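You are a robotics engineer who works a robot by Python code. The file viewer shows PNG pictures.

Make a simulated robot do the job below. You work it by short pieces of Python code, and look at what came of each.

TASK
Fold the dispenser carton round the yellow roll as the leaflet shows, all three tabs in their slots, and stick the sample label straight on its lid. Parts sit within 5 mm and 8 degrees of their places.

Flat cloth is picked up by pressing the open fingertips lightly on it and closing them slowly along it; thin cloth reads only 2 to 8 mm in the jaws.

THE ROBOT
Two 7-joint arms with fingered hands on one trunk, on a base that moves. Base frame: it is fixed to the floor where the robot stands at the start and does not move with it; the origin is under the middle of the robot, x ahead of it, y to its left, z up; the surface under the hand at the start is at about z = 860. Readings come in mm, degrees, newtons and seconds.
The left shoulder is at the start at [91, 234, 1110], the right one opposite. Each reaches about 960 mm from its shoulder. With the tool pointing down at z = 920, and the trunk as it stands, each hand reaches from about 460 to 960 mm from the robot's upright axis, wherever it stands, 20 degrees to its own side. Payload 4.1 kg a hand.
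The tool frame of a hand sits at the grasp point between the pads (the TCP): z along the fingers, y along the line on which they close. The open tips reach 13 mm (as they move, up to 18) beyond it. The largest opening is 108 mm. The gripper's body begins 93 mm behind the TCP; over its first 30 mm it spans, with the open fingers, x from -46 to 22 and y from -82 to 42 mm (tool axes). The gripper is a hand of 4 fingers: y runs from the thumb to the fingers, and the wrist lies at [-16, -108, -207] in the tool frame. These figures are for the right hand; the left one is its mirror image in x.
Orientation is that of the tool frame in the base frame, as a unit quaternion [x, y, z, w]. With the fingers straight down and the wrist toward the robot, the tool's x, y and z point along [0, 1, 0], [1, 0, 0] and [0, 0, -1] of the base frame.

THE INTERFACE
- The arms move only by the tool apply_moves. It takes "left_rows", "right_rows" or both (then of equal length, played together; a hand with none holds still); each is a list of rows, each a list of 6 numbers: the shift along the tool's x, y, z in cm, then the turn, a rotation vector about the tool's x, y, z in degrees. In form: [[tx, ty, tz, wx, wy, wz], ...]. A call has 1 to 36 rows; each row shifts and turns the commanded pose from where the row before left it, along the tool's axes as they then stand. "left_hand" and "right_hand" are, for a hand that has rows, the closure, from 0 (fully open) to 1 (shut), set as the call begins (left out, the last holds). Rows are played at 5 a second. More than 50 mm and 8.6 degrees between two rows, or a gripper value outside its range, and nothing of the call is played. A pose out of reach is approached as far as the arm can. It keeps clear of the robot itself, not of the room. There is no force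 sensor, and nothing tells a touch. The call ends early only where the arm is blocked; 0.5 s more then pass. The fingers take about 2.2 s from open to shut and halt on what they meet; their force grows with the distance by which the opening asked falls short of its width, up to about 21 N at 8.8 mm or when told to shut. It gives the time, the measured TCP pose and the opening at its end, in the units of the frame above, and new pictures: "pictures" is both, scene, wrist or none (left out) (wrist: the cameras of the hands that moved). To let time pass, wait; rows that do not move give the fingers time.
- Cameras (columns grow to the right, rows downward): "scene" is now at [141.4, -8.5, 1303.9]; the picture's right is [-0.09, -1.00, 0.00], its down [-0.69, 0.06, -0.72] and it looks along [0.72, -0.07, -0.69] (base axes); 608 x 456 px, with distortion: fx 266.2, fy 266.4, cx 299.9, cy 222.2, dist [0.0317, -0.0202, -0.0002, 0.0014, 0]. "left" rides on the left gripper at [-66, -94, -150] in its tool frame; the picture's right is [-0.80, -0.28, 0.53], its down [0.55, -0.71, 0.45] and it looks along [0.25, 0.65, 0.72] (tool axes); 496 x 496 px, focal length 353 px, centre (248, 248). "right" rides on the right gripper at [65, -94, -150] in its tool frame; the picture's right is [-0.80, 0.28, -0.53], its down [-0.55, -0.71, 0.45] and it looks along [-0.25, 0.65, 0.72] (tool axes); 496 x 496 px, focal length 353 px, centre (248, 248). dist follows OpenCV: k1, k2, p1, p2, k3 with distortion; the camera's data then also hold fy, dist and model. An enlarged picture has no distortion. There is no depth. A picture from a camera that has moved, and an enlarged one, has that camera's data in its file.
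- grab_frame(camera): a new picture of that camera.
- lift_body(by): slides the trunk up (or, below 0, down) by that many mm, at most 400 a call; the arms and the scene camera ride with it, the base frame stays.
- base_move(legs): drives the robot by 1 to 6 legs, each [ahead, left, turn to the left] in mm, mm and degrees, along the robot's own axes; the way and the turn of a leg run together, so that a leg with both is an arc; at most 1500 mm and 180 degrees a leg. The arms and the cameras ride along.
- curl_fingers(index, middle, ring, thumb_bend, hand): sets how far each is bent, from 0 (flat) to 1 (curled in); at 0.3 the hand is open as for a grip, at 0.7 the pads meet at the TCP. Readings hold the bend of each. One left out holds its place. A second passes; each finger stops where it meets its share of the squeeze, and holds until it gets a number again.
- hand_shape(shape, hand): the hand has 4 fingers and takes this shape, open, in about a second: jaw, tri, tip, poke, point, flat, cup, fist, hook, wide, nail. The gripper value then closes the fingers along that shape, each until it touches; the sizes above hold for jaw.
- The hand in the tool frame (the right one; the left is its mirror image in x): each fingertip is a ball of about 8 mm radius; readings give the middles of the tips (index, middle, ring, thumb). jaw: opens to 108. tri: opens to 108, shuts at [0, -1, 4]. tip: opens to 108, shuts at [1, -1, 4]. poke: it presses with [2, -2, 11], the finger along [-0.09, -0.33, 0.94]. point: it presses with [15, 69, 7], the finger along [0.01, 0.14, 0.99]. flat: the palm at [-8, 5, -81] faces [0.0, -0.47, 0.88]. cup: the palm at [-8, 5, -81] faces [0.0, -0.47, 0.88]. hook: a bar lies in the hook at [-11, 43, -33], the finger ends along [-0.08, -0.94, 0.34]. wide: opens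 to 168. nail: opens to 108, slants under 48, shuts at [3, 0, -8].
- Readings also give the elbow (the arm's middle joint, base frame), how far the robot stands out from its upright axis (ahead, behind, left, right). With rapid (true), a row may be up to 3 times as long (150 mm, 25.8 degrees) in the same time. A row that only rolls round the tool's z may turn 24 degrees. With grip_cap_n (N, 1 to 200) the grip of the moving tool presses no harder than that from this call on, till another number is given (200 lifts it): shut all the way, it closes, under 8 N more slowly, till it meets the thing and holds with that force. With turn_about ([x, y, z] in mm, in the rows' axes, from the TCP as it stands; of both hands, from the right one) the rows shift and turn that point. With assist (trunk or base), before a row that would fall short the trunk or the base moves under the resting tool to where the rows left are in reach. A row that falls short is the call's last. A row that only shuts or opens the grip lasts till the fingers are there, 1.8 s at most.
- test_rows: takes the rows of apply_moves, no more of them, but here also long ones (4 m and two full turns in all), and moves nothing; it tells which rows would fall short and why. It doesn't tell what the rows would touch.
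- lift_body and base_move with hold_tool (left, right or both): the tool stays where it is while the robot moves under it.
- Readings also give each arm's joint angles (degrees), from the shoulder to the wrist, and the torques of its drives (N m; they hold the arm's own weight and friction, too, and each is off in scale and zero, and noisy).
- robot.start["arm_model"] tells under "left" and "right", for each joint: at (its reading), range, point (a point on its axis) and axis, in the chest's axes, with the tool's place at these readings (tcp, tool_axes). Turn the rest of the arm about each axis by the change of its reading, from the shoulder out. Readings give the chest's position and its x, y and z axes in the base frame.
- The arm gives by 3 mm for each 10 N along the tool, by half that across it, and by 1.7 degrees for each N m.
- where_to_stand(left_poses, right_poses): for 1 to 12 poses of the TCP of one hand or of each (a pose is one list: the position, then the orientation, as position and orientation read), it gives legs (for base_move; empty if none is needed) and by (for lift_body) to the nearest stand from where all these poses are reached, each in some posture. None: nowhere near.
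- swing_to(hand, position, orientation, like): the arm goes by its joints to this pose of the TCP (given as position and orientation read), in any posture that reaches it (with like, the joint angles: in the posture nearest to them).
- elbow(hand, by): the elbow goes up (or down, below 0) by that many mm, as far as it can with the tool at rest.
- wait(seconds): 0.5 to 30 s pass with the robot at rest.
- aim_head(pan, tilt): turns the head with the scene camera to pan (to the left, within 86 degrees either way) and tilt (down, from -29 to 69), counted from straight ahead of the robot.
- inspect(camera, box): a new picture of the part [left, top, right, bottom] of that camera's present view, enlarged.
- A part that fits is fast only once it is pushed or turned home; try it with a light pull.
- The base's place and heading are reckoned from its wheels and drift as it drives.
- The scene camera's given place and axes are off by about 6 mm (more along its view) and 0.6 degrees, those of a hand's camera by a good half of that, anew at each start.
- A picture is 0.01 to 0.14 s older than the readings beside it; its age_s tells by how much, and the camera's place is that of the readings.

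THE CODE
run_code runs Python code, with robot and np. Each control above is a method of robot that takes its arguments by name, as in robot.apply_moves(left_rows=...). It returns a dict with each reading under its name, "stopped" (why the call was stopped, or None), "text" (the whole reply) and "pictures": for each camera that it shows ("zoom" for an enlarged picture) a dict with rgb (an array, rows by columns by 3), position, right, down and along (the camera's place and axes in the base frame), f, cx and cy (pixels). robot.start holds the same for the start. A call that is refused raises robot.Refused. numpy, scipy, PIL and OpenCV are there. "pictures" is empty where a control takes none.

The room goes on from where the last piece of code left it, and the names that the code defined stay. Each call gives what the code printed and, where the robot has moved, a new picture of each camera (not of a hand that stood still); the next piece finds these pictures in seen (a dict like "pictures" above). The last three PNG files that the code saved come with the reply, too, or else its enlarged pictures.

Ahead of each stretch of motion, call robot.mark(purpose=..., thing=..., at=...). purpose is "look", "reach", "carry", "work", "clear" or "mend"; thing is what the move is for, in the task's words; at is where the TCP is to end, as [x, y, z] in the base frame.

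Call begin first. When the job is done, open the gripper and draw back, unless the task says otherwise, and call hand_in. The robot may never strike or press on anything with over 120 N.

Request:
begin()

```text
The code runs in /workdir/runs/start0.
time_s: 0.0
left_position: [624.9, 251.8, 1161.6]
left_orientation: [0.706, 0.708, -0.001, 0.0]
left_opening: 107.4
left_shape: jaw
left_bend: [0.3, 0.3, 0.3, 0.3]
left_fingertips: [[-9.2, 61.4, 3.6], [9.9, 61.4, 4.4], [27.9, 62.1, 0.5], [6.9, -61.4, 3.0]]
left_joint angles: [79.5, 65.4, -35.7, 115.2, 75.9, -103.3, 60.5]
left_joint torques: [20.0, 4.88, 10.42, -0.23, -1.43, 0.48, 0.05]
left_elbow: [362.6, 499.3, 1169.7]
right_position: [529.2, -297.5, 1148.5]
right_orientation: [0.707, 0.707, 0.0, 0.0]
right_opening: 107.4
right_shape: jaw
right_bend: [0.3, 0.3, 0.3, 0.3]
right_fingertips: [[9.4, 60.6, 3.5], [-9.7, 62.3, 4.1], [-26.8, 61.7, 0.0], [-7.2, -60.7, 1.6]]
right_joint angles: [72.9, 78.6, -24.6, 108.0, -96.9, 102.0, -137.0]
right_joint torques: [15.31, 8.12, 9.05, -1.18, 0.19, -0.54, -0.08]
right_elbow: [284.9, -557.3, 1177.2]
trunk travel left (down, up): [-600.0, 340.0]
robot x, y, heading: [-2.0, 2.2, -0.1]
stands out: [707.0, 289.0, 581.0, 639.0]
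chest position: [3.9, 0.2, 1092.9]
chest axes: [[1.0, 0.0, -0.0039], [0.0, 1.0, 0.0003], [0.0039, -0.0003, 1.0]]
head pan, tilt: [-5.4, 43.6]
at 0 s; pictures: scene, right, left
```

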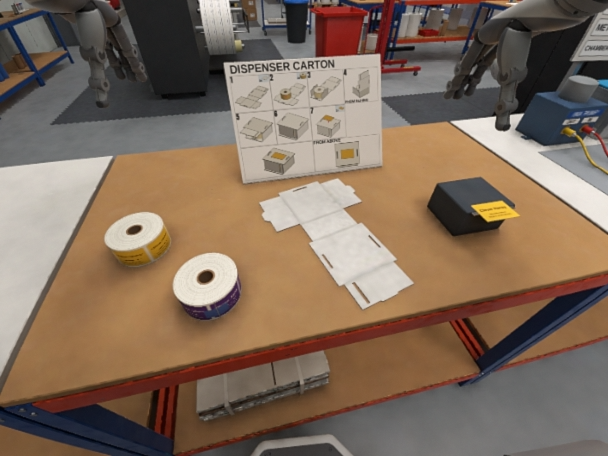

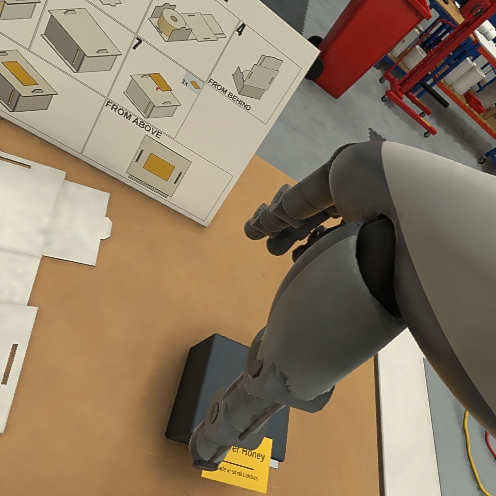

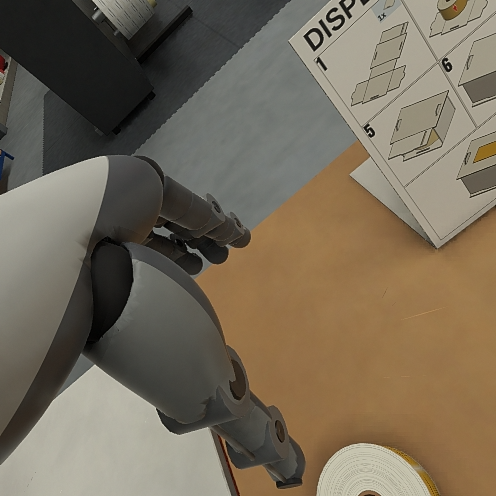

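```python
from PIL import Image
import numpy as np
print(robot.start.keys())
r=robot.inspect(camera="scene",box=[215,50,395,185])
z=r['pictures']['zoom']
print(z['rgb'].shape,{k:v for k,v in z.items() if k!='rgb'})
Image.fromarray(z['rgb']).save('leaflet.png')
r=robot.inspect(camera="scene",box=[245,170,425,315])
Image.fromarray(r['pictures']['zoom']['rgb']).save('carton.png')
print(robot.start['arm_model'])
```

```text
dict_keys(['stopped', 'text', 'time_s', 'left_position', 'left_orientation', 'left_opening', 'left_shape', 'left_bend', 'left_fingertips', 'left_joint angles', 'left_joint torques', 'left_elbow', 'right_position', 'right_orientation', 'right_opening', 'right_shape', 'right_bend', 'right_fingertips', 'right_joint angles', 'right_joint torques', 'right_elbow', 'trunk travel left (down, up)', 'robot x, y, heading', 'stands out', 'chest position', 'chest axes', 'head pan, tilt', 'pictures', 'arm_model'])
(454, 608, 3) {'position': array([ 141.4,   -8.5, 1303.9]), 'right': array([-0.0936, -0.9956,  0.    ]), 'down': array([-0.6889,  0.0647, -0.7219]), 'along': array([ 0.7188, -0.0676, -0.6919]), 'f': 902.9, 'cx': 287.2, 'cy': 578.7, 'age_s': 0.054}
{'left': {'at': [79.5, 65.44, -35.74, 115.17, 75.92, -103.3, 60.48], 'range': [[-66.0, 170.0], [-23.0, 147.0], [-147.0, 147.0], [2.0, 144.0], [-164.0, 164.0], [-115.0, 115.0], [-172.0, 172.0]], 'point': [[65.7, 166.0, 0.5], [87.1, 234.4, 17.6], [162.2, 320.3, 29.8], [355.7, 502.6, 76.6], [407.6, 426.7, 137.4], [506.8, 268.7, 278.3], [540.2, 268.7, 234.6]], 'axis': [[0.0011, -0.9554, -0.2952], [0.1785, -0.2903, 0.9402], [-0.6543, -0.7486, -0.1069], [0.4922, -0.3143, -0.8117], [-0.2413, 0.8467, -0.4742], [-0.6915, -0.4928, -0.5282], [-0.6071, 0.0003, 0.7946]], 'slides': [False, False, False, False, False, False, False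], 'tcp': [616.4, 252.5, 72.1], 'tool_axes': [[0.0001, 1.0, -0.0002], [1.0, -0.0001, 0.0067], [0.0067, -0.0002, -1.0]]}, 'right': {'at': [72.89, 78.61, -24.57, 108.04, -96.92, 101.98, -136.98], 'range': [[-66.0, 170.0], [-23.0, 147.0], [-147.0, 147.0], [2.0, 144.0], [-164.0, 164.0], [-115.0, 115.0], [-172.0, 172.0]], 'point': [[65.7, -165.3, 0.6], [86.5, -234.3, 15.4], [138.9, -335.5, 30.0], [280.7, -558.4, 85.2], [347.1, -510.2, 158.9], [411.1, -312.7, 266.3], [444.4, -312.7, 222.6]], 'axis': [[-0.0012, -0.9552, 0.2958], [-0.2907, -0.2827, -0.9141], [0.4567, -0.8805, 0.1271], [-0.6438, -0.2286, 0.7302], [0.4423, 0.6676, 0.5989], [-0.5423, 0.7309, -0.4143], [0.607, -0.0001, -0.7947]], 'slides': [False, False, False, False, False, False, False], 'tcp': [520.6, -296.5, 60.0], 'tool_axes': [[-0.0002, 1.0, -0.0003], [1.0, 0.0002, 0.0065], [0.0065, -0.0003, -1.0]]}}
at 0 s; pictures: leaflet.png, carton.png
```

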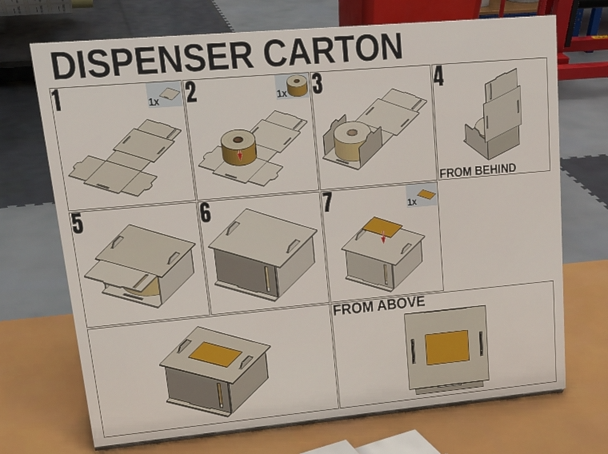

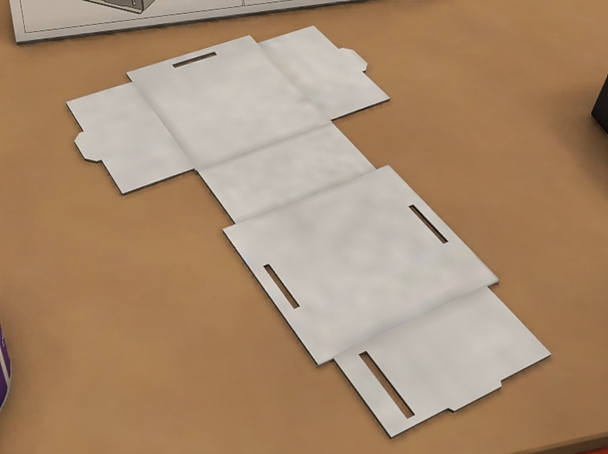

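```python
def zoom(cam,box,name=None,scale=1):
    r=robot.inspect(camera=cam,box=list(box))
    z=r['pictures']['zoom']
    if name:
        im=Image.fromarray(z['rgb'])
        if scale!=1: im=im.resize((int(im.width*scale),int(im.height*scale)),Image.LANCZOS)
        im.save(name)
    return z
zoom("scene",[226,72,316,118],'l1.png',1.7)
zoom("scene",[300,66,385,114],'l2.png',1.7)
zoom("scene",[228,106,318,152],'l3.png',1.7)
```

```text
at 0 s; pictures: l1.png, l2.png, l3.png
```

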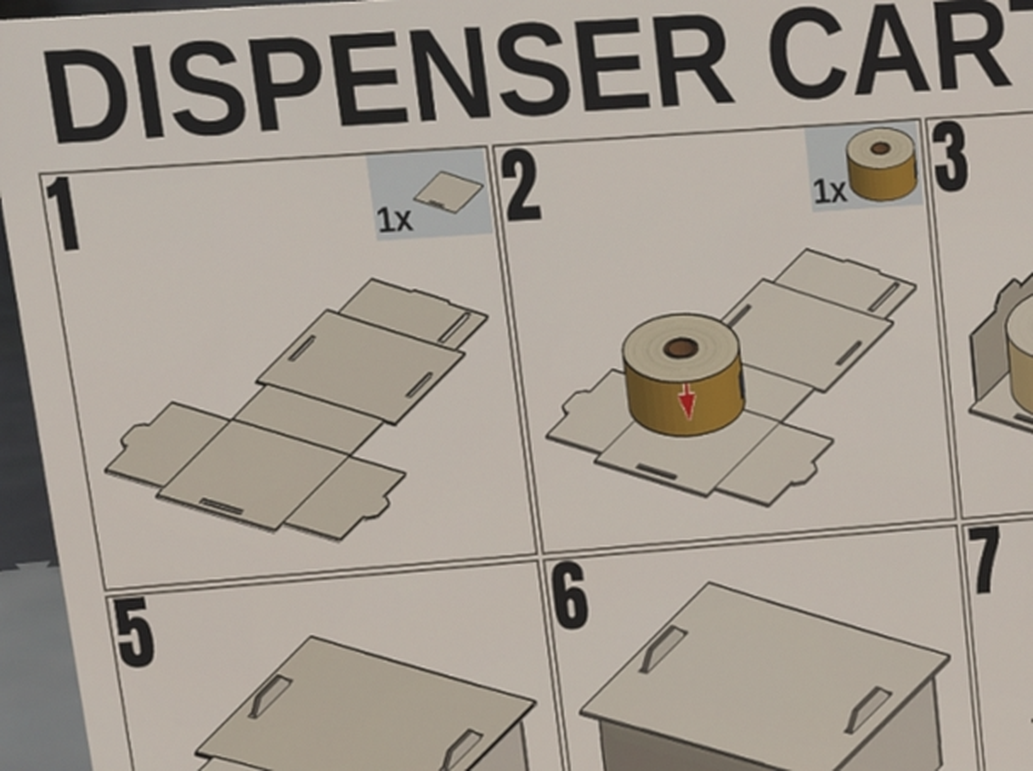

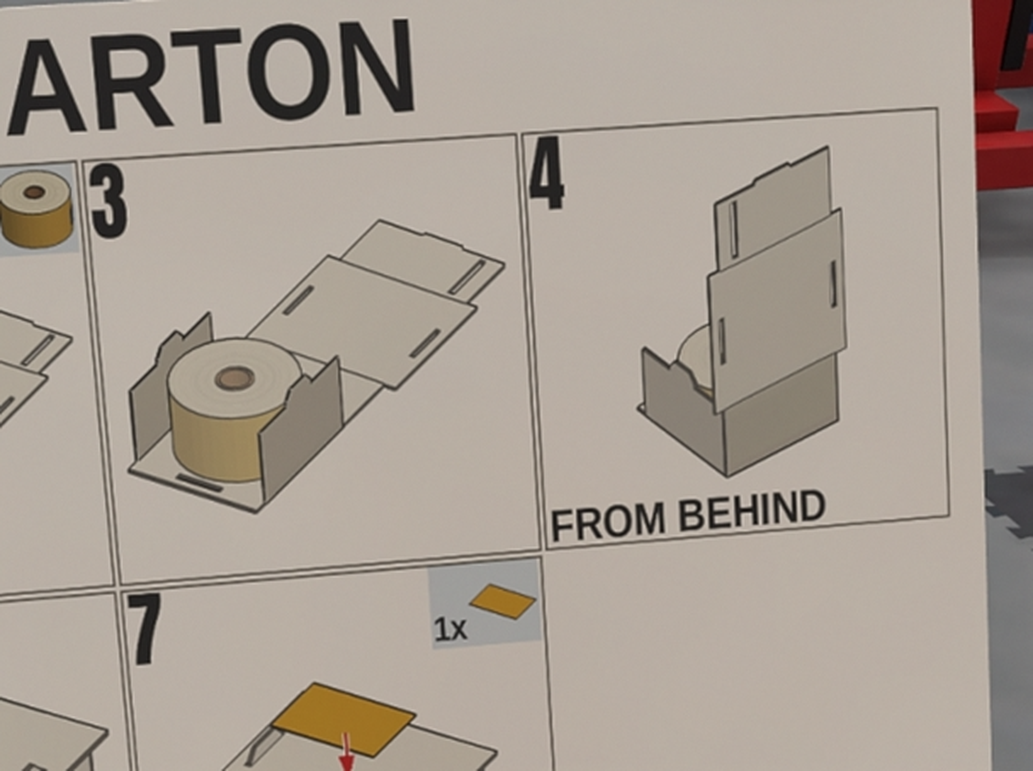

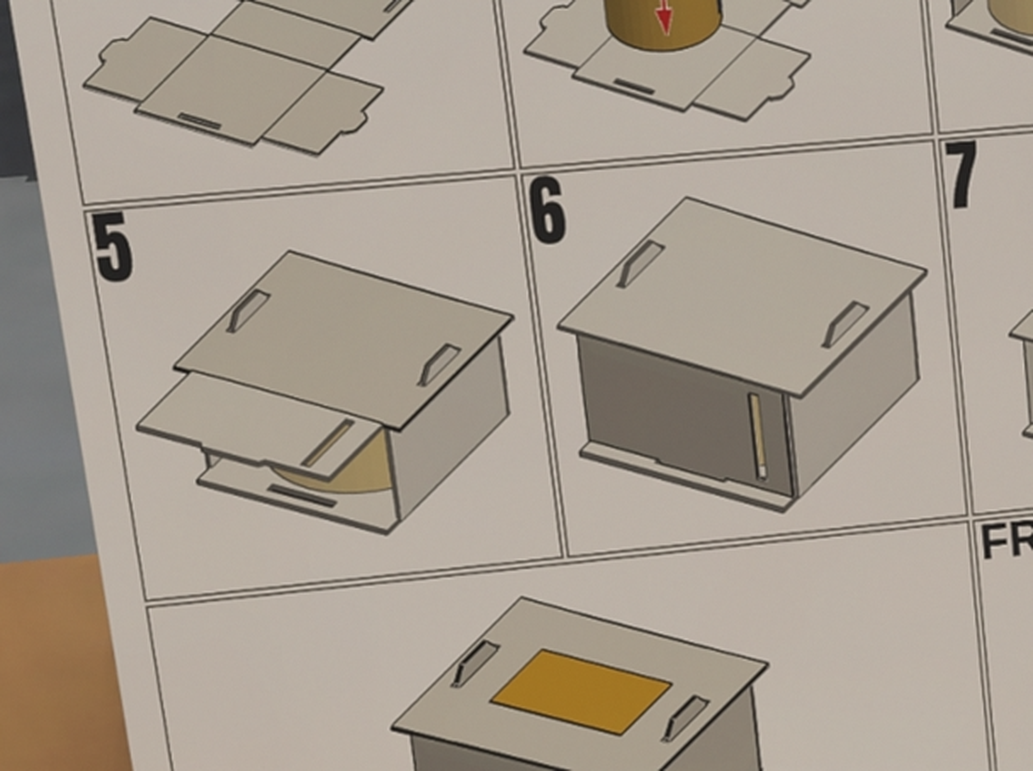

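```python
zoom("scene",[300,100,360,145],'l4.png',1.7)
zoom("scene",[250,140,310,185],'l5.png',1.7)
zoom("scene",[315,132,375,177],'l6.png',1.7)
```

```text
at 0 s; pictures: l4.png, l5.png, l6.png
```

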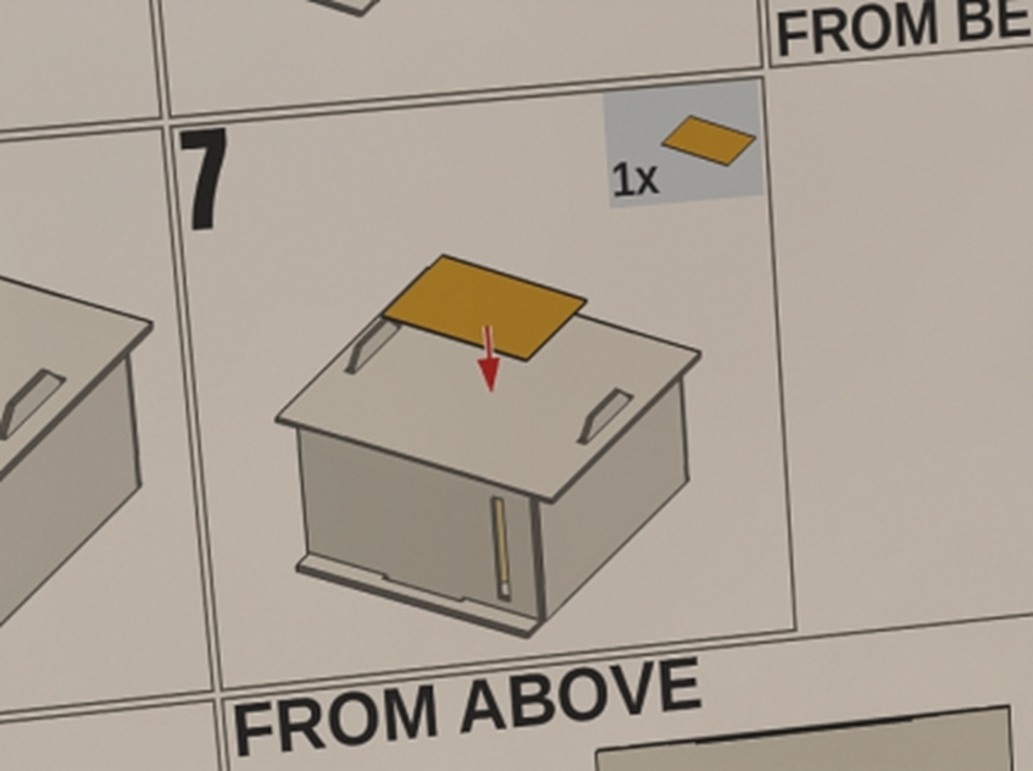

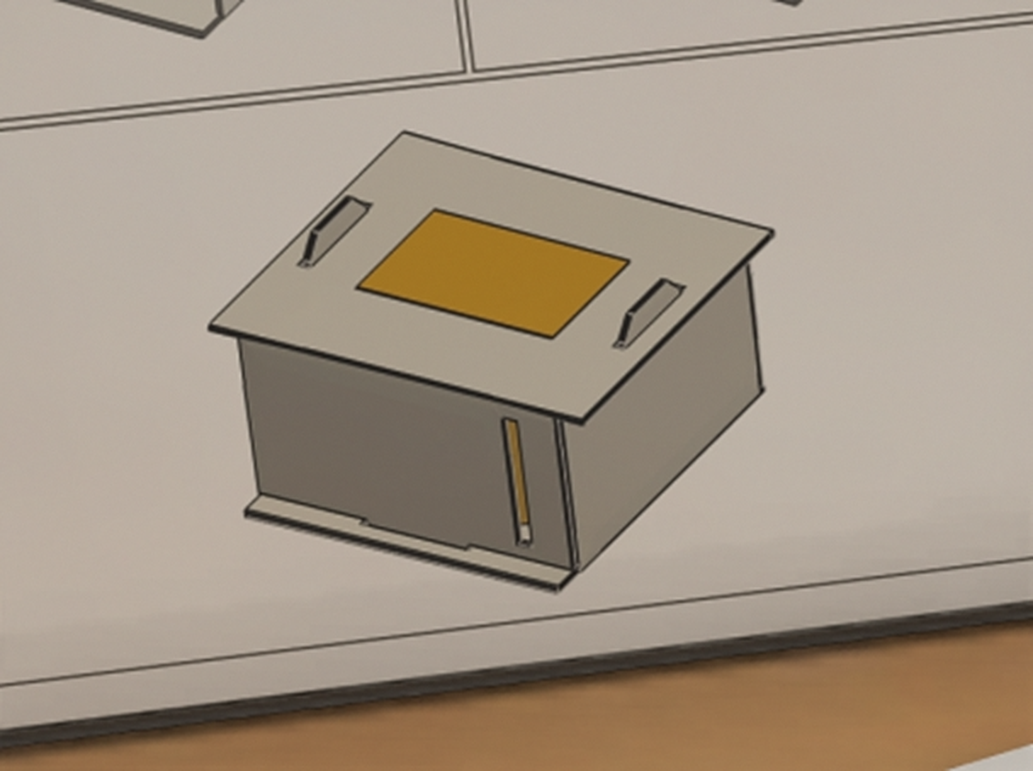

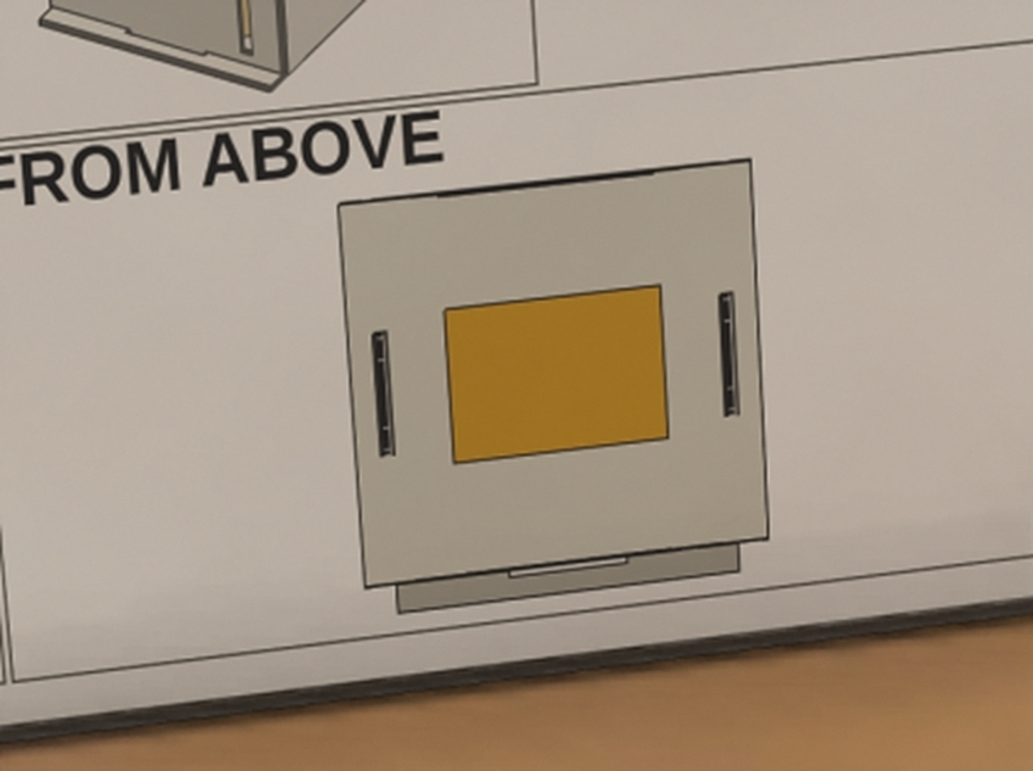

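```python
zl=zoom("scene",[415,165,535,255],'a1.png',1.7)
zr=zoom("scene",[90,195,260,325],'a2.png',1.7)
zh=zoom("right",[130,320,330,496],'a3.png',1.7)
```

```text
at 0 s; pictures: a1.png, a2.png, a3.png
```

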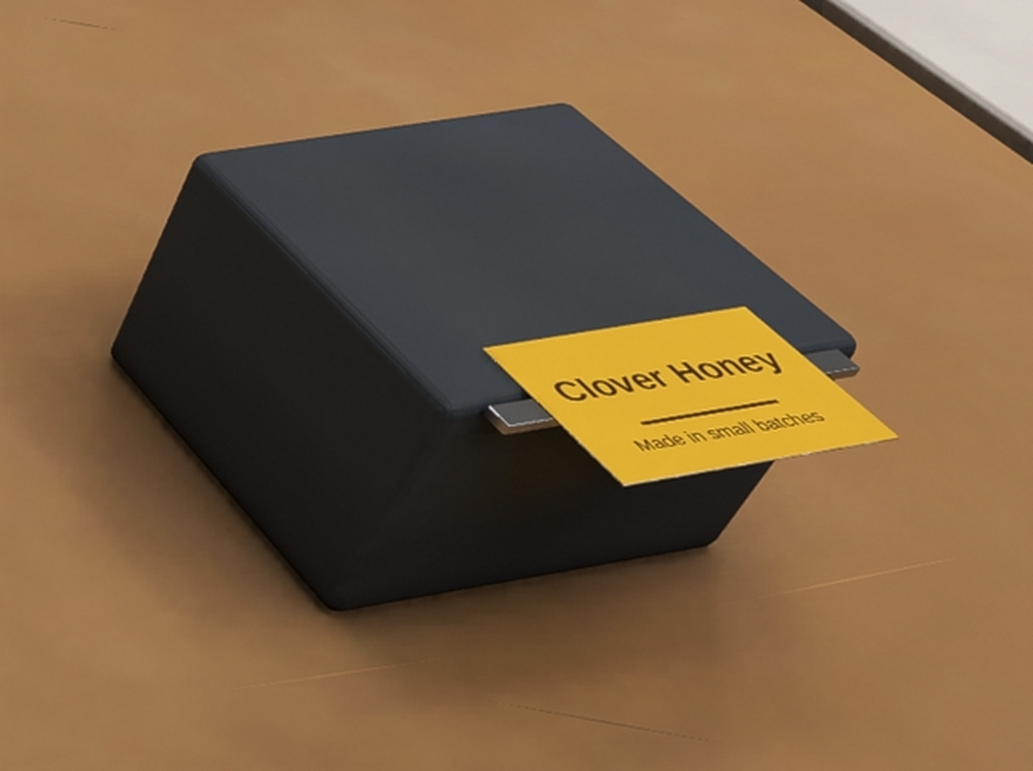

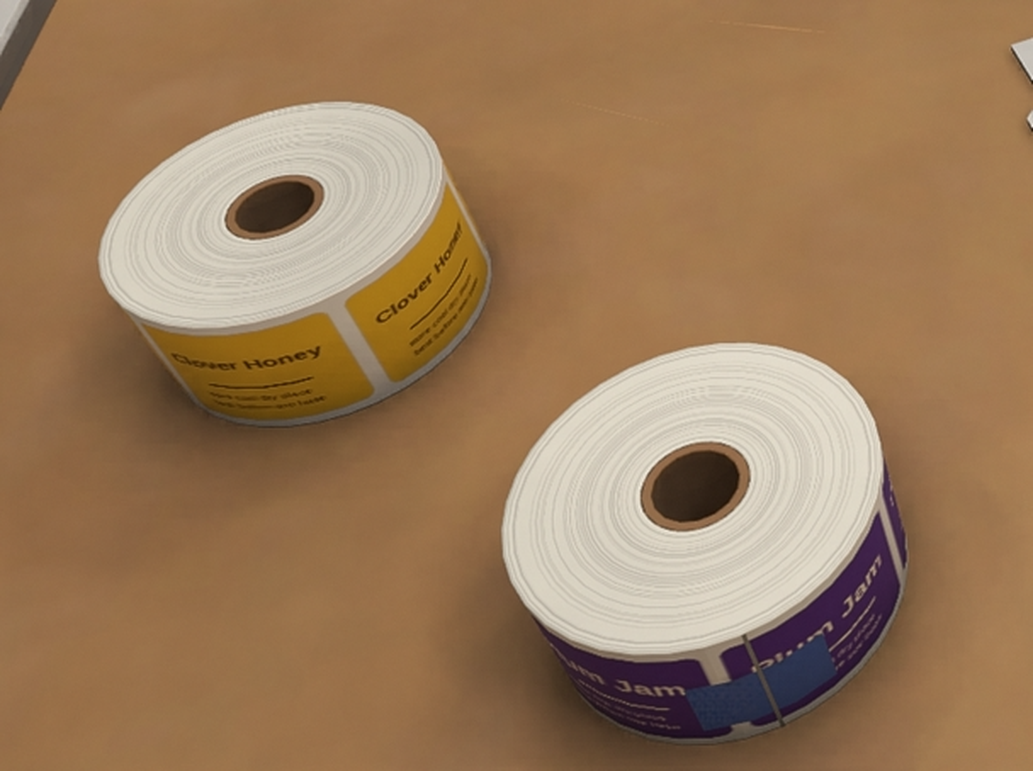

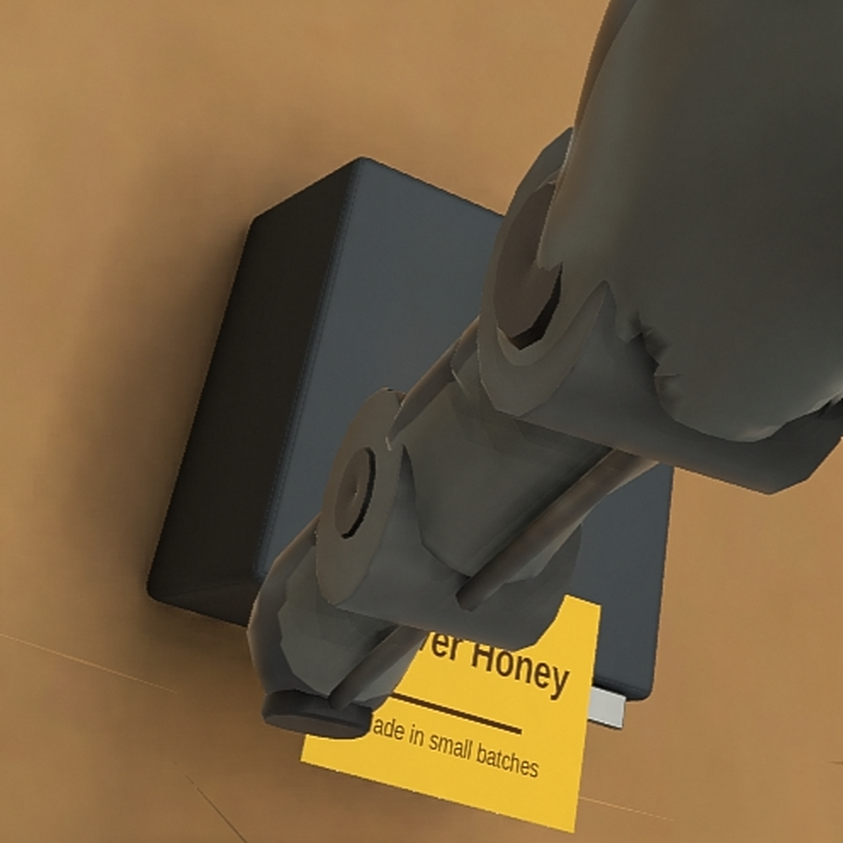

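```python
from scipy.spatial.transform import Rotation as Rot
import cv2
np.set_printoptions(precision=1,suppress=True,linewidth=160)
def ray(p,u,v):
    if 'dist' in p and p['dist'] is not None:
        K=np.array([[p['f'],0,p['cx']],[0,p.get('fy',p['f']),p['cy']],[0,0,1.]])
        x,y=cv2.undistortPoints(np.array([[[u,v]]],float),K,np.array(p['dist'],float))[0,0]
    else:
        x=(u-p['cx'])/p['f'];y=(v-p['cy'])/p['f']
    d=np.array(p['along'])+x*np.array(p['right'])+y*np.array(p['down'])
    return np.array(p['position'],float),d/np.linalg.norm(d)
def onz(p,u,v,z):
    o,d=ray(p,u,v);return o+d*(z-o[2])/d[2]
def tri(*obs):
    A=np.zeros((3,3));b=np.zeros(3);rs=[ray(*o) for o in obs]
    for o,d in rs:
        M=np.eye(3)-np.outer(d,d);A+=M;b+=M@o
    X=np.linalg.solve(A,b)
    return X,[float(np.linalg.norm(np.cross(X-o,d))) for o,d in rs]
def proj(p,X):
    X=np.atleast_2d(np.array(X,float))-np.array(p['position'])
    c=np.stack([X@np.array(p['right']),X@np.array(p['down']),X@np.array(p['along'])],1)
    if 'dist' in p and p['dist'] is not None:
        K=np.array([[p['f'],0,p['cx']],[0,p.get('fy',p['f']),p['cy']],[0,0,1.]])
        return cv2.projectPoints(c,np.zeros(3),np.zeros(3),K,np.array(p['dist'],float))[0][:,0]
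    return np.stack([p['cx']+p['f']*c[:,0]/c[:,2],p['cy']+p['f']*c[:,1]/c[:,2]],1)
S0=robot.start['pictures']
print({k:{a:b for a,b in v.items() if a!='rgb'} for k,v in S0.items()})
zc1=zoom("scene",[255,172,367,256],'c1.png',1.7)
zc2=zoom("scene",[300,215,420,312],'c2.png',1.7)
zc3=zoom("right",[0,140,150,290],'c3.png',1.7)
print(zc1['rgb'].shape,zc2['rgb'].shape,zc3['rgb'].shape)
```

```text
{'scene': {'position': array([ 141.4,   -8.5, 1303.9]), 'right': array([-0.1, -1. ,  0. ]), 'down': array([-0.7,  0.1, -0.7]), 'along': array([ 0.7, -0.1, -0.7]), 'f': 266.2, 'cx': 299.9, 'cy': 222.2, 'fy': 266.4, 'dist': array([ 0., -0., -0.,  0.,  0.]), 'model': 'radial', 'age_s': 0.054}, 'right': {'position': array([ 435. , -232.8, 1299. ]), 'right': array([ 0.3, -0.8,  0.5]), 'down': array([-0.7, -0.5, -0.4]), 'along': array([ 0.6, -0.2, -0.7]), 'f': 352.6, 'cx': 248.0, 'cy': 248.0, 'age_s': 0.05}, 'left': {'position': array([ 532.1,  185.7, 1312.4]), 'right': array([-0.3, -0.8, -0.5]), 'down': array([-0.7,  0.5, -0.4]), 'along': array([ 0.6,  0.2, -0.7]), 'f': 352.6, 'cx': 248.0, 'cy': 248.0, 'age_s': 0.035}}
(454, 608, 3) (454, 608, 3) (496, 496, 3)
at 0 s; pictures: c1.png, c2.png, c3.png
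```

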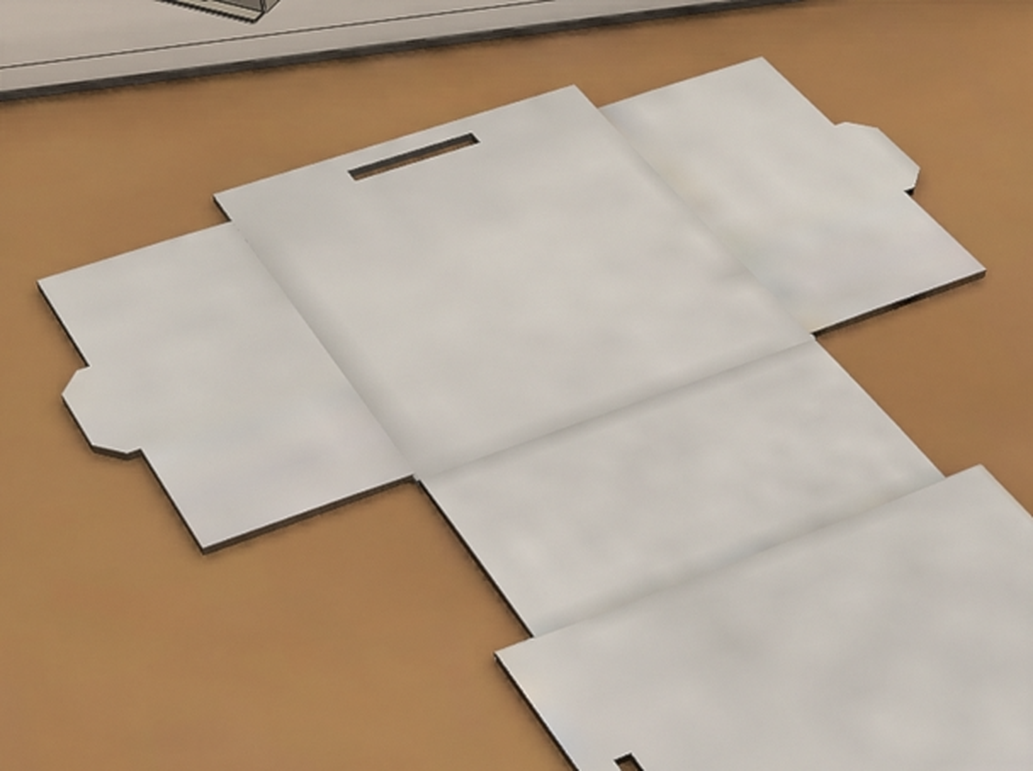

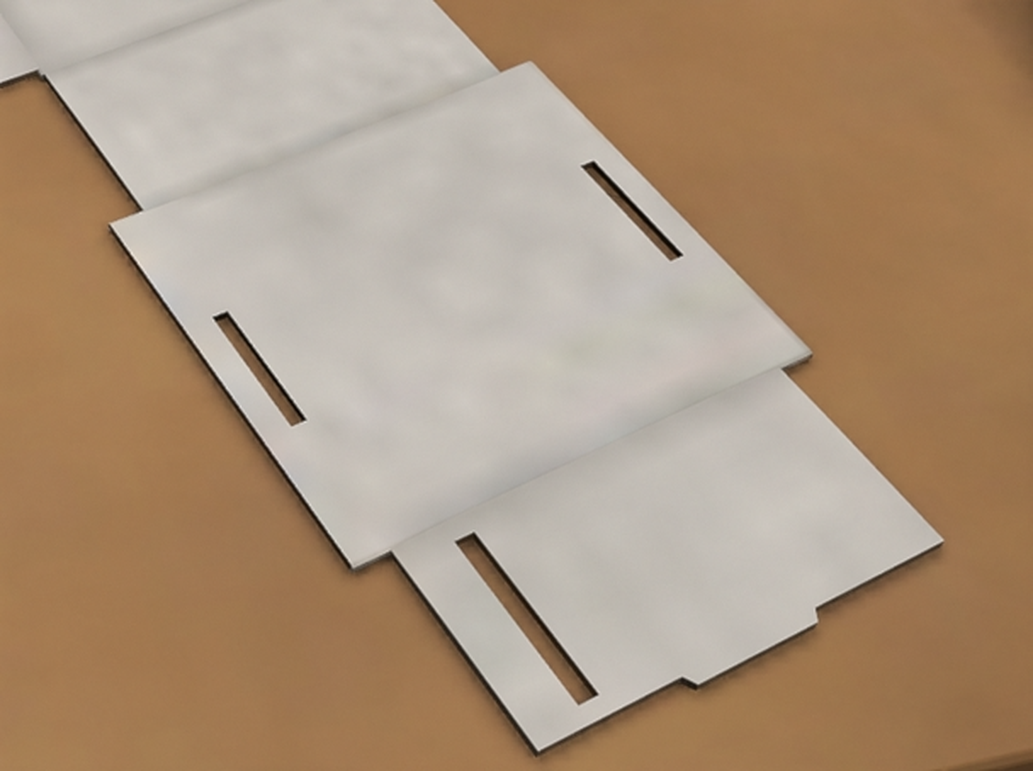

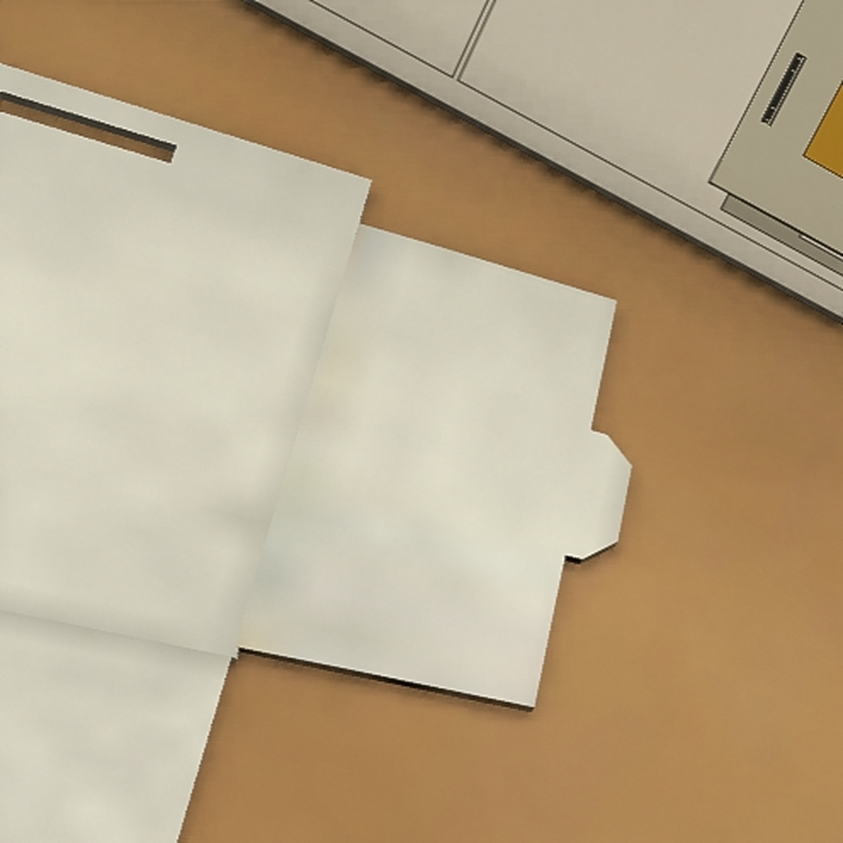

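```python
np.set_printoptions(precision=2,suppress=True,linewidth=160)
def U(p,u,v,s=1.7): return (p,(u+0.5)/s-0.5,(v+0.5)/s-0.5)
pairs={'base_fr':((576,86),(372,180)),'wallR_f':((763,57),(616,300)),'wallR_b':((986,269),(534,707)),'wallR_in_b':((812,333),(239,648)),'wallR_in_f':((598,107),(360,224)),'slot_r':((473,133),(177,146)),'tab1':((877,127),(632,466)),'tab2':((919,168),(618,541))}
for k,(a,b) in pairs.items():
    print(k,*tri(U(zc1,*a),U(zc3,*b)))
print()
pts1={'base_fl':(214,194),'base_fr':(576,86),'wL_in_f':(231,221),'wL_f':(38,281),'wL_b':(203,548),'wL_in_b':(414,474),'wR_in_f':(598,107),'wR_f':(763,57),'wR_b':(986,269),'wR_in_b':(812,333),
'tL0':(89,366),'tL1':(77,370),'tL2':(62,396),'tL3':(92,445),'tL4':(127,453),'tL5':(141,449),
'tR0':(835,125),'tR1':(847,122),'tR2':(877,127),'tR3':(919,168),'tR4':(915,187),'tR5':(904,191),
'slot0':(348,171),'slot1':(473,133),'slot2':(480,142),'slot3':(355,181),'back_l0':(420,480),'back_l1':(534,636),'back_r1':(945,476),'lid_l0':(495,653),'lid_r0':(980,464)}
pts2={'lid_l0':(109,225),'lid_r0':(531,61),'lid_l1':(354,567),'lid_r1':(812,353),'fl_l0':(392,550),'fl_r0':(780,368),'fl_l1':(538,751),'fl_r1':(943,541),'ft0':(682,678),'ft1':(696,684),'ft2':(817,622),'ft3':(816,608),
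'sL0':(213,317),'sL1':(228,312),'sL2':(306,420),'sL3':(291,426),'sR0':(581,166),'sR1':(595,161),'sR2':(683,255),'sR3':(670,261),'w0':(455,541),'w1':(474,532),'w2':(598,695),'w3':(578,705)}
ZT=862.5
P={}
for k,v in pts1.items(): P[k]=onz(*U(zc1,*v),ZT)
for k,v in pts2.items(): P[k+'_']=onz(*U(zc2,*v),ZT)
for k,v in P.items(): print(k,v)
```

```text
base_fr [ 729.24 -107.83  890.4 ] [4.418974856843771, 4.418974856843839]
wallR_f [ 738.54 -164.63  890.59] [4.696860842280265, 4.696860842280067]
wallR_b [ 639.9  -206.12  886.13] [4.48398750825809, 4.483987508258121]
wallR_in_b [ 618.46 -154.28  886.02] [4.267015556561014, 4.267015556561051]
wallR_in_f [ 717.42 -112.75  890.62] [4.03699783393771, 4.036997833937656]
slot_r [708.7  -75.61 890.37] [4.015397832107561, 4.015397832107486]
tab1 [ 702.91 -190.89  888.71] [4.418007367528923, 4.418007367528979]
tab2 [ 684.81 -198.72  887.14] [4.5851267230816655, 4.585126723081576]

base_fl [718.51  -3.36 862.5 ]
base_fr [ 762.61 -116.82  862.5 ]
wL_in_f [705.27  -7.82 862.5 ]
wL_f [683.12  47.39 862.5 ]
wL_b [573.74   4.39 862.5 ]
wL_in_b [595.37 -50.81 862.5 ]
wR_in_f [ 751.01 -121.98  862.5 ]
wR_f [ 772.65 -177.53  862.5 ]
wR_b [ 663.34 -219.94  862.5 ]
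wR_in_b [ 640.65 -165.04  862.5 ]
tL0 [645.53  33.01 862.5 ]
tL1 [644.2   36.24 862.5 ]
tL2 [634.06  40.18 862.5 ]
tL3 [614.14  32.16 862.5 ]
tL4 [610.23  23.06 862.5 ]
tL5 [611.41  19.4  862.5 ]
tR0 [ 735.06 -192.25  862.5 ]
tR1 [ 736.24 -196.21  862.5 ]
tR2 [ 732.87 -204.71  862.5 ]
tR3 [ 711.51 -212.44  862.5 ]
tR4 [ 702.55 -209.04  862.5 ]
tR5 [ 700.96 -205.36  862.5 ]
slot0 [725.93 -43.34 862.5 ]
slot1 [741.3  -82.38 862.5 ]
slot2 [736.57 -83.97 862.5 ]
slot3 [720.88 -45.04 862.5 ]
back_l0 [593.   -52.14 862.5 ]
back_l1 [536.49 -74.49 862.5 ]
back_r1 [ 581.78 -187.42  862.5 ]
lid_l0 [531.91 -64.44 862.5 ]
lid_r0 [ 585.32 -197.59  862.5 ]
lid_l0_ [531.55 -64.28 862.5 ]
lid_r0_ [ 584.91 -197.79  862.5 ]
lid_l1_ [ 417.11 -110.03  862.5 ]
lid_r1_ [ 469.8  -242.46  862.5 ]
fl_l0_ [ 420.94 -120.12  862.5 ]
fl_r0_ [ 465.79 -232.42  862.5 ]
fl_l1_ [ 366.31 -141.53  862.5 ]
fl_r1_ [ 410.93 -253.69  862.5 ]
ft0_ [ 380.95 -179.25  862.5 ]
ft1_ [ 379.16 -181.97  862.5 ]
ft2_ [ 392.2  -215.35  862.5 ]
ft3_ [ 395.86 -216.45  862.5 ]
sL0_ [496.47 -88.02 862.5 ]
sL1_ [497.79 -92.26 862.5 ]
sL2_ [ 460.94 -106.5   862.5 ]
sL3_ [ 459.45 -102.36  862.5 ]
sR0_ [ 541.27 -200.77  862.5 ]
sR1_ [ 542.81 -205.29  862.5 ]
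sR2_ [ 505.97 -219.32  862.5 ]
sR3_ [ 504.2  -215.12  862.5 ]
w0_ [ 422.01 -135.87  862.5 ]
w1_ [ 424.09 -141.07  862.5 ]
w2_ [ 378.55 -158.8   862.5 ]
w3_ [ 376.53 -153.56  862.5 ]
at 0 s; pictures: none, as the robot has not moved
```

```python
h1=zoom("scene",[425,20,565,135],'h1.png',1.7)
h2=zoom("scene",[55,10,185,115],'h2.png',1.7)
h3=zoom("left",[230,366,450,496],'h3.png',1.7)
def T_of(r,h): 
    return np.array(r[h+'_position'],float),Rot.from_quat(r[h+'_orientation']).as_matrix()
for h,z in (('right',h1),('left',h2)):
    p,R=T_of(robot.start,h)
    tips=np.array(robot.start[h+'_fingertips'])@R.T+p
    print(h,tips,(proj(z,tips)+.5)*1.7-.5)
```

```text
right [[ 589.8 -288.1 1145. ]
 [ 591.5 -307.2 1144.4]
 [ 590.9 -324.3 1148.5]
 [ 468.5 -304.7 1146.9]] [[156.52 509.01]
 [224.55 506.67]
 [296.63 488.32]
 [517.66 705.1 ]]
left [[ 686.32  242.77 1157.93]
 [ 686.27  261.87 1157.1 ]
 [ 686.92  279.87 1160.97]
 [ 563.48  258.52 1158.68]] [[597.75 510.11]
 [517.99 516.11]
 [434.3  500.04]
 [289.96 697.31]]
at 0 s; pictures: h1.png, h2.png, h3.png
```

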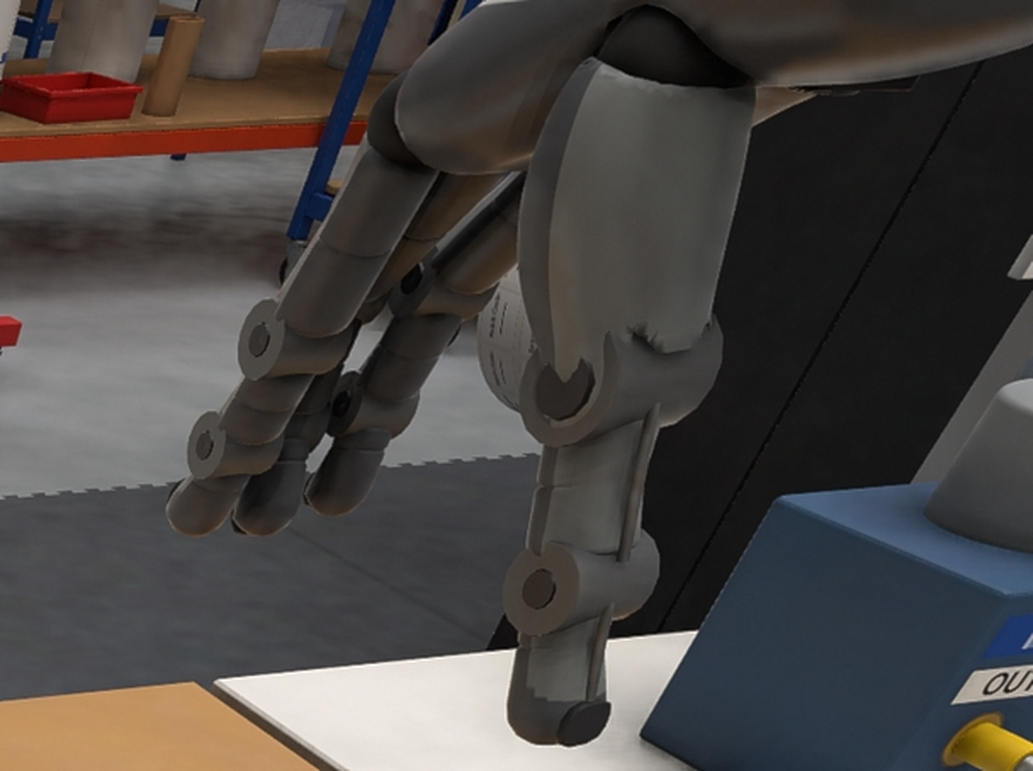

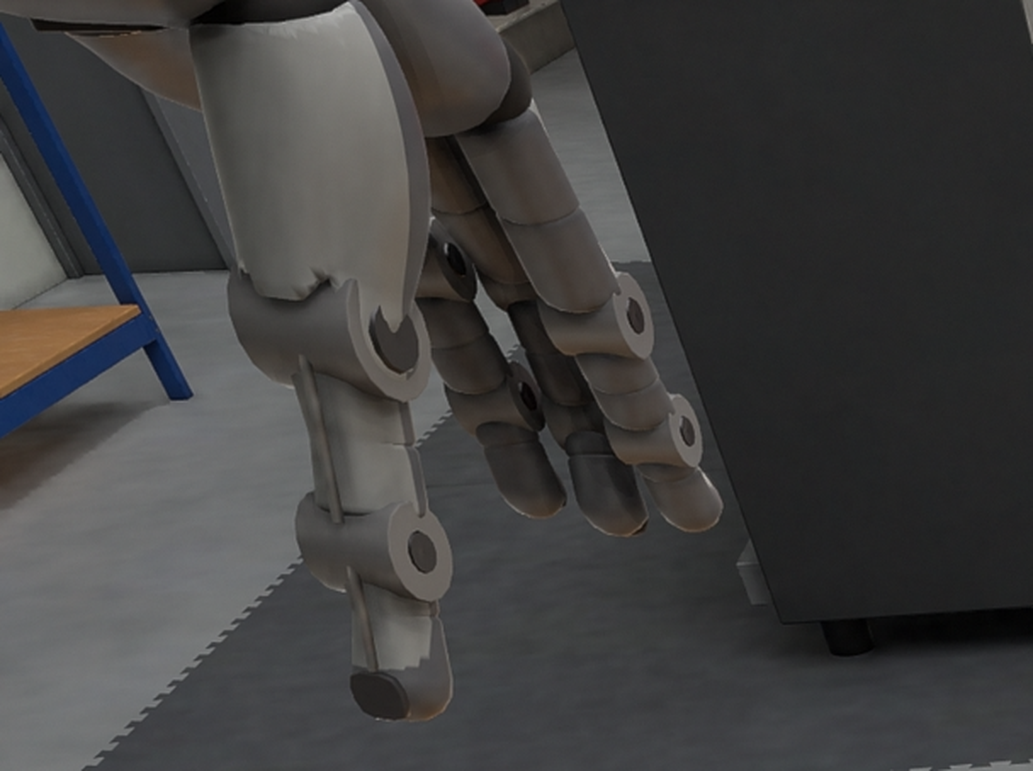

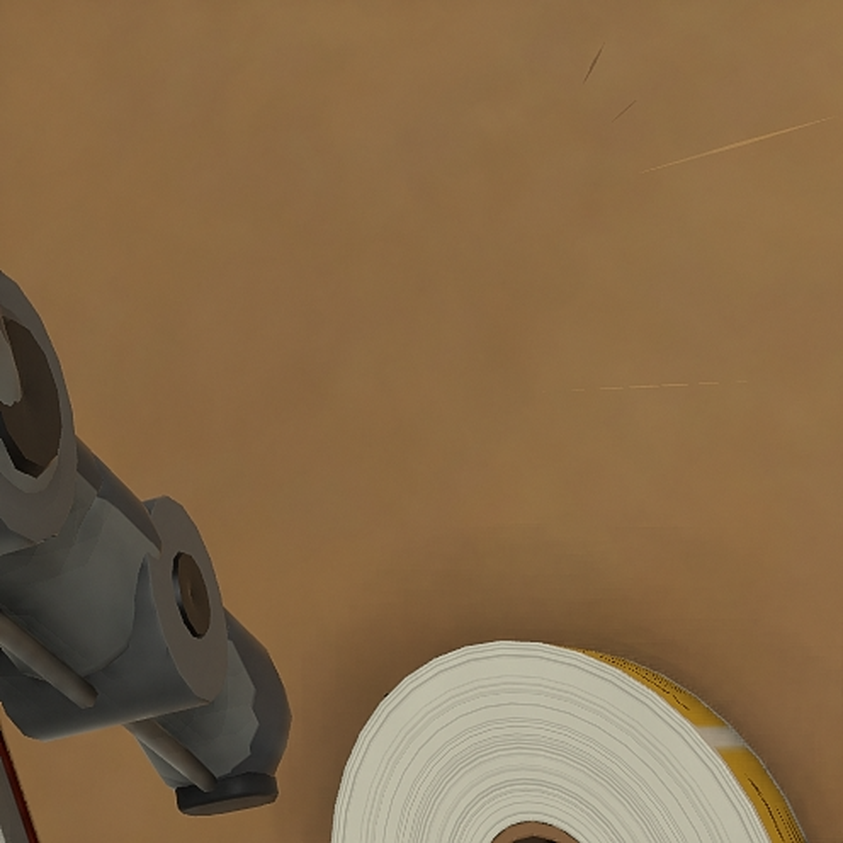

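```python
k1=zoom("scene",[215,52,395,187],'k1.png',1.7)
k2=zoom("left",[280,0,496,260],'k2.png',1.7)
k3=zoom("right",[70,0,330,240],'k3.png',1.7)
```

```text
at 0 s; pictures: k1.png, k2.png, k3.png
```

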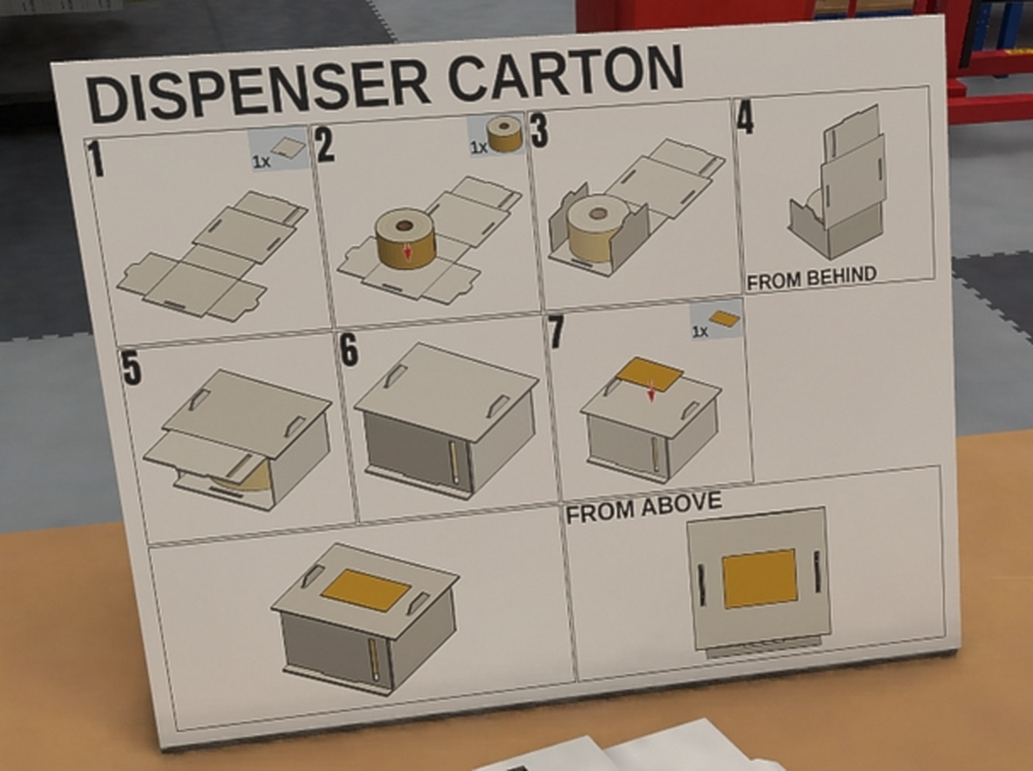

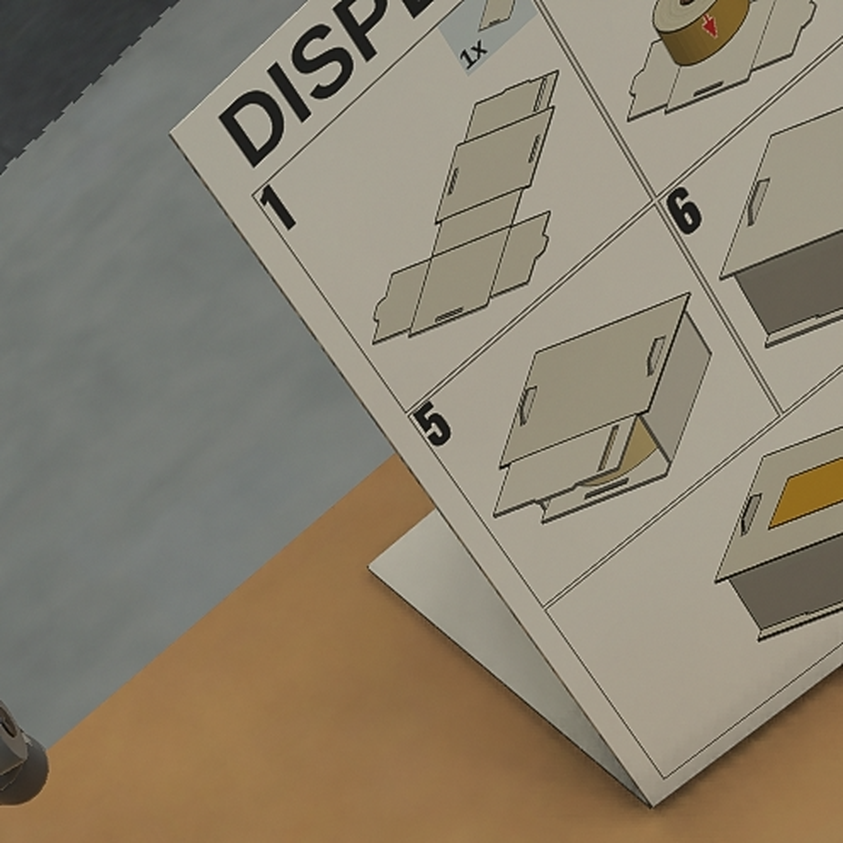

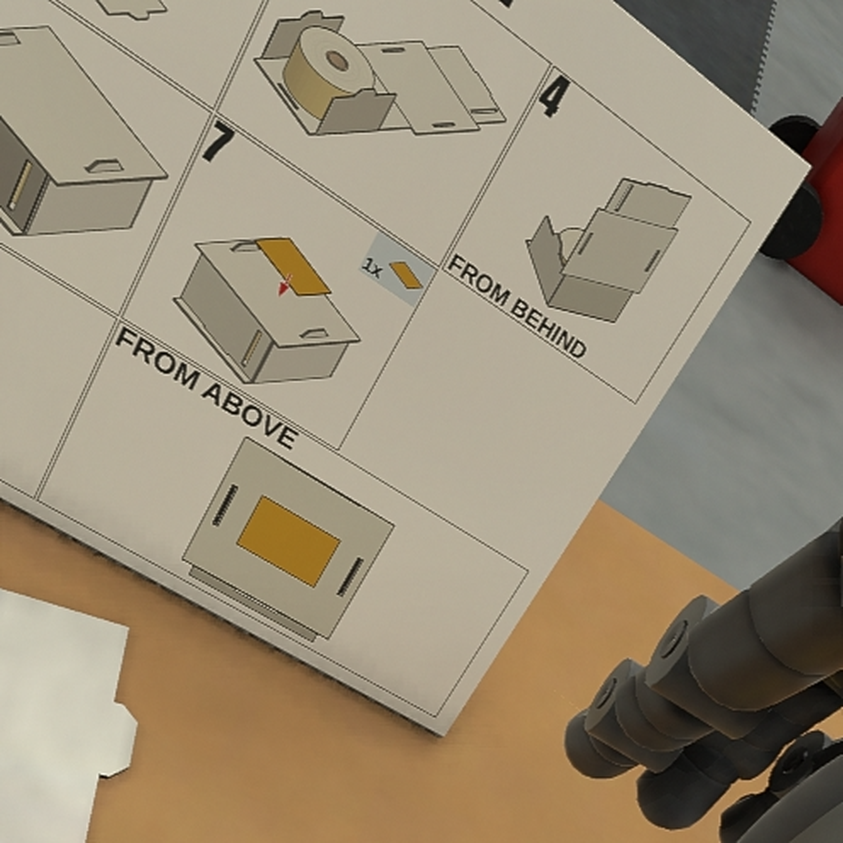

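```python
k4=zoom("right",[225,170,345,290],'k4.png',1.7)
k5=zoom("left",[150,170,270,290],'k5.png',1.7)
k6=zoom("right",[0,290,150,440],'k6.png',1.7)
for h,z,z2 in (('right',k4,zh),('left',k5,h3)):
    p,R=T_of(robot.start,h)
    tips=np.array(robot.start[h+'_fingertips'])@R.T+p
    print(h,(proj(z,tips)+.5)*1.7-.5,(proj(z2,tips)+.5)*1.7-.5)
```

```text
right [[ 230.19  439.99]
 [ 393.34  545.48]
 [ 559.48  630.78]
 [ -71.67 1945.53]] [[ 538.67 -267.02]
 [ 636.57 -203.72]
 [ 736.26 -152.54]
 [ 357.55  636.37]]
left [[ 610.74  452.98]
 [ 453.88  572.31]
 [ 279.29  654.12]
 [ 935.89 1984.36]] [[  26.67 -158.99]
 [ -58.89  -93.89]
 [-154.13  -49.27]
 [ 204.04  676.37]]
at 0 s; pictures: k4.png, k5.png, k6.png
```

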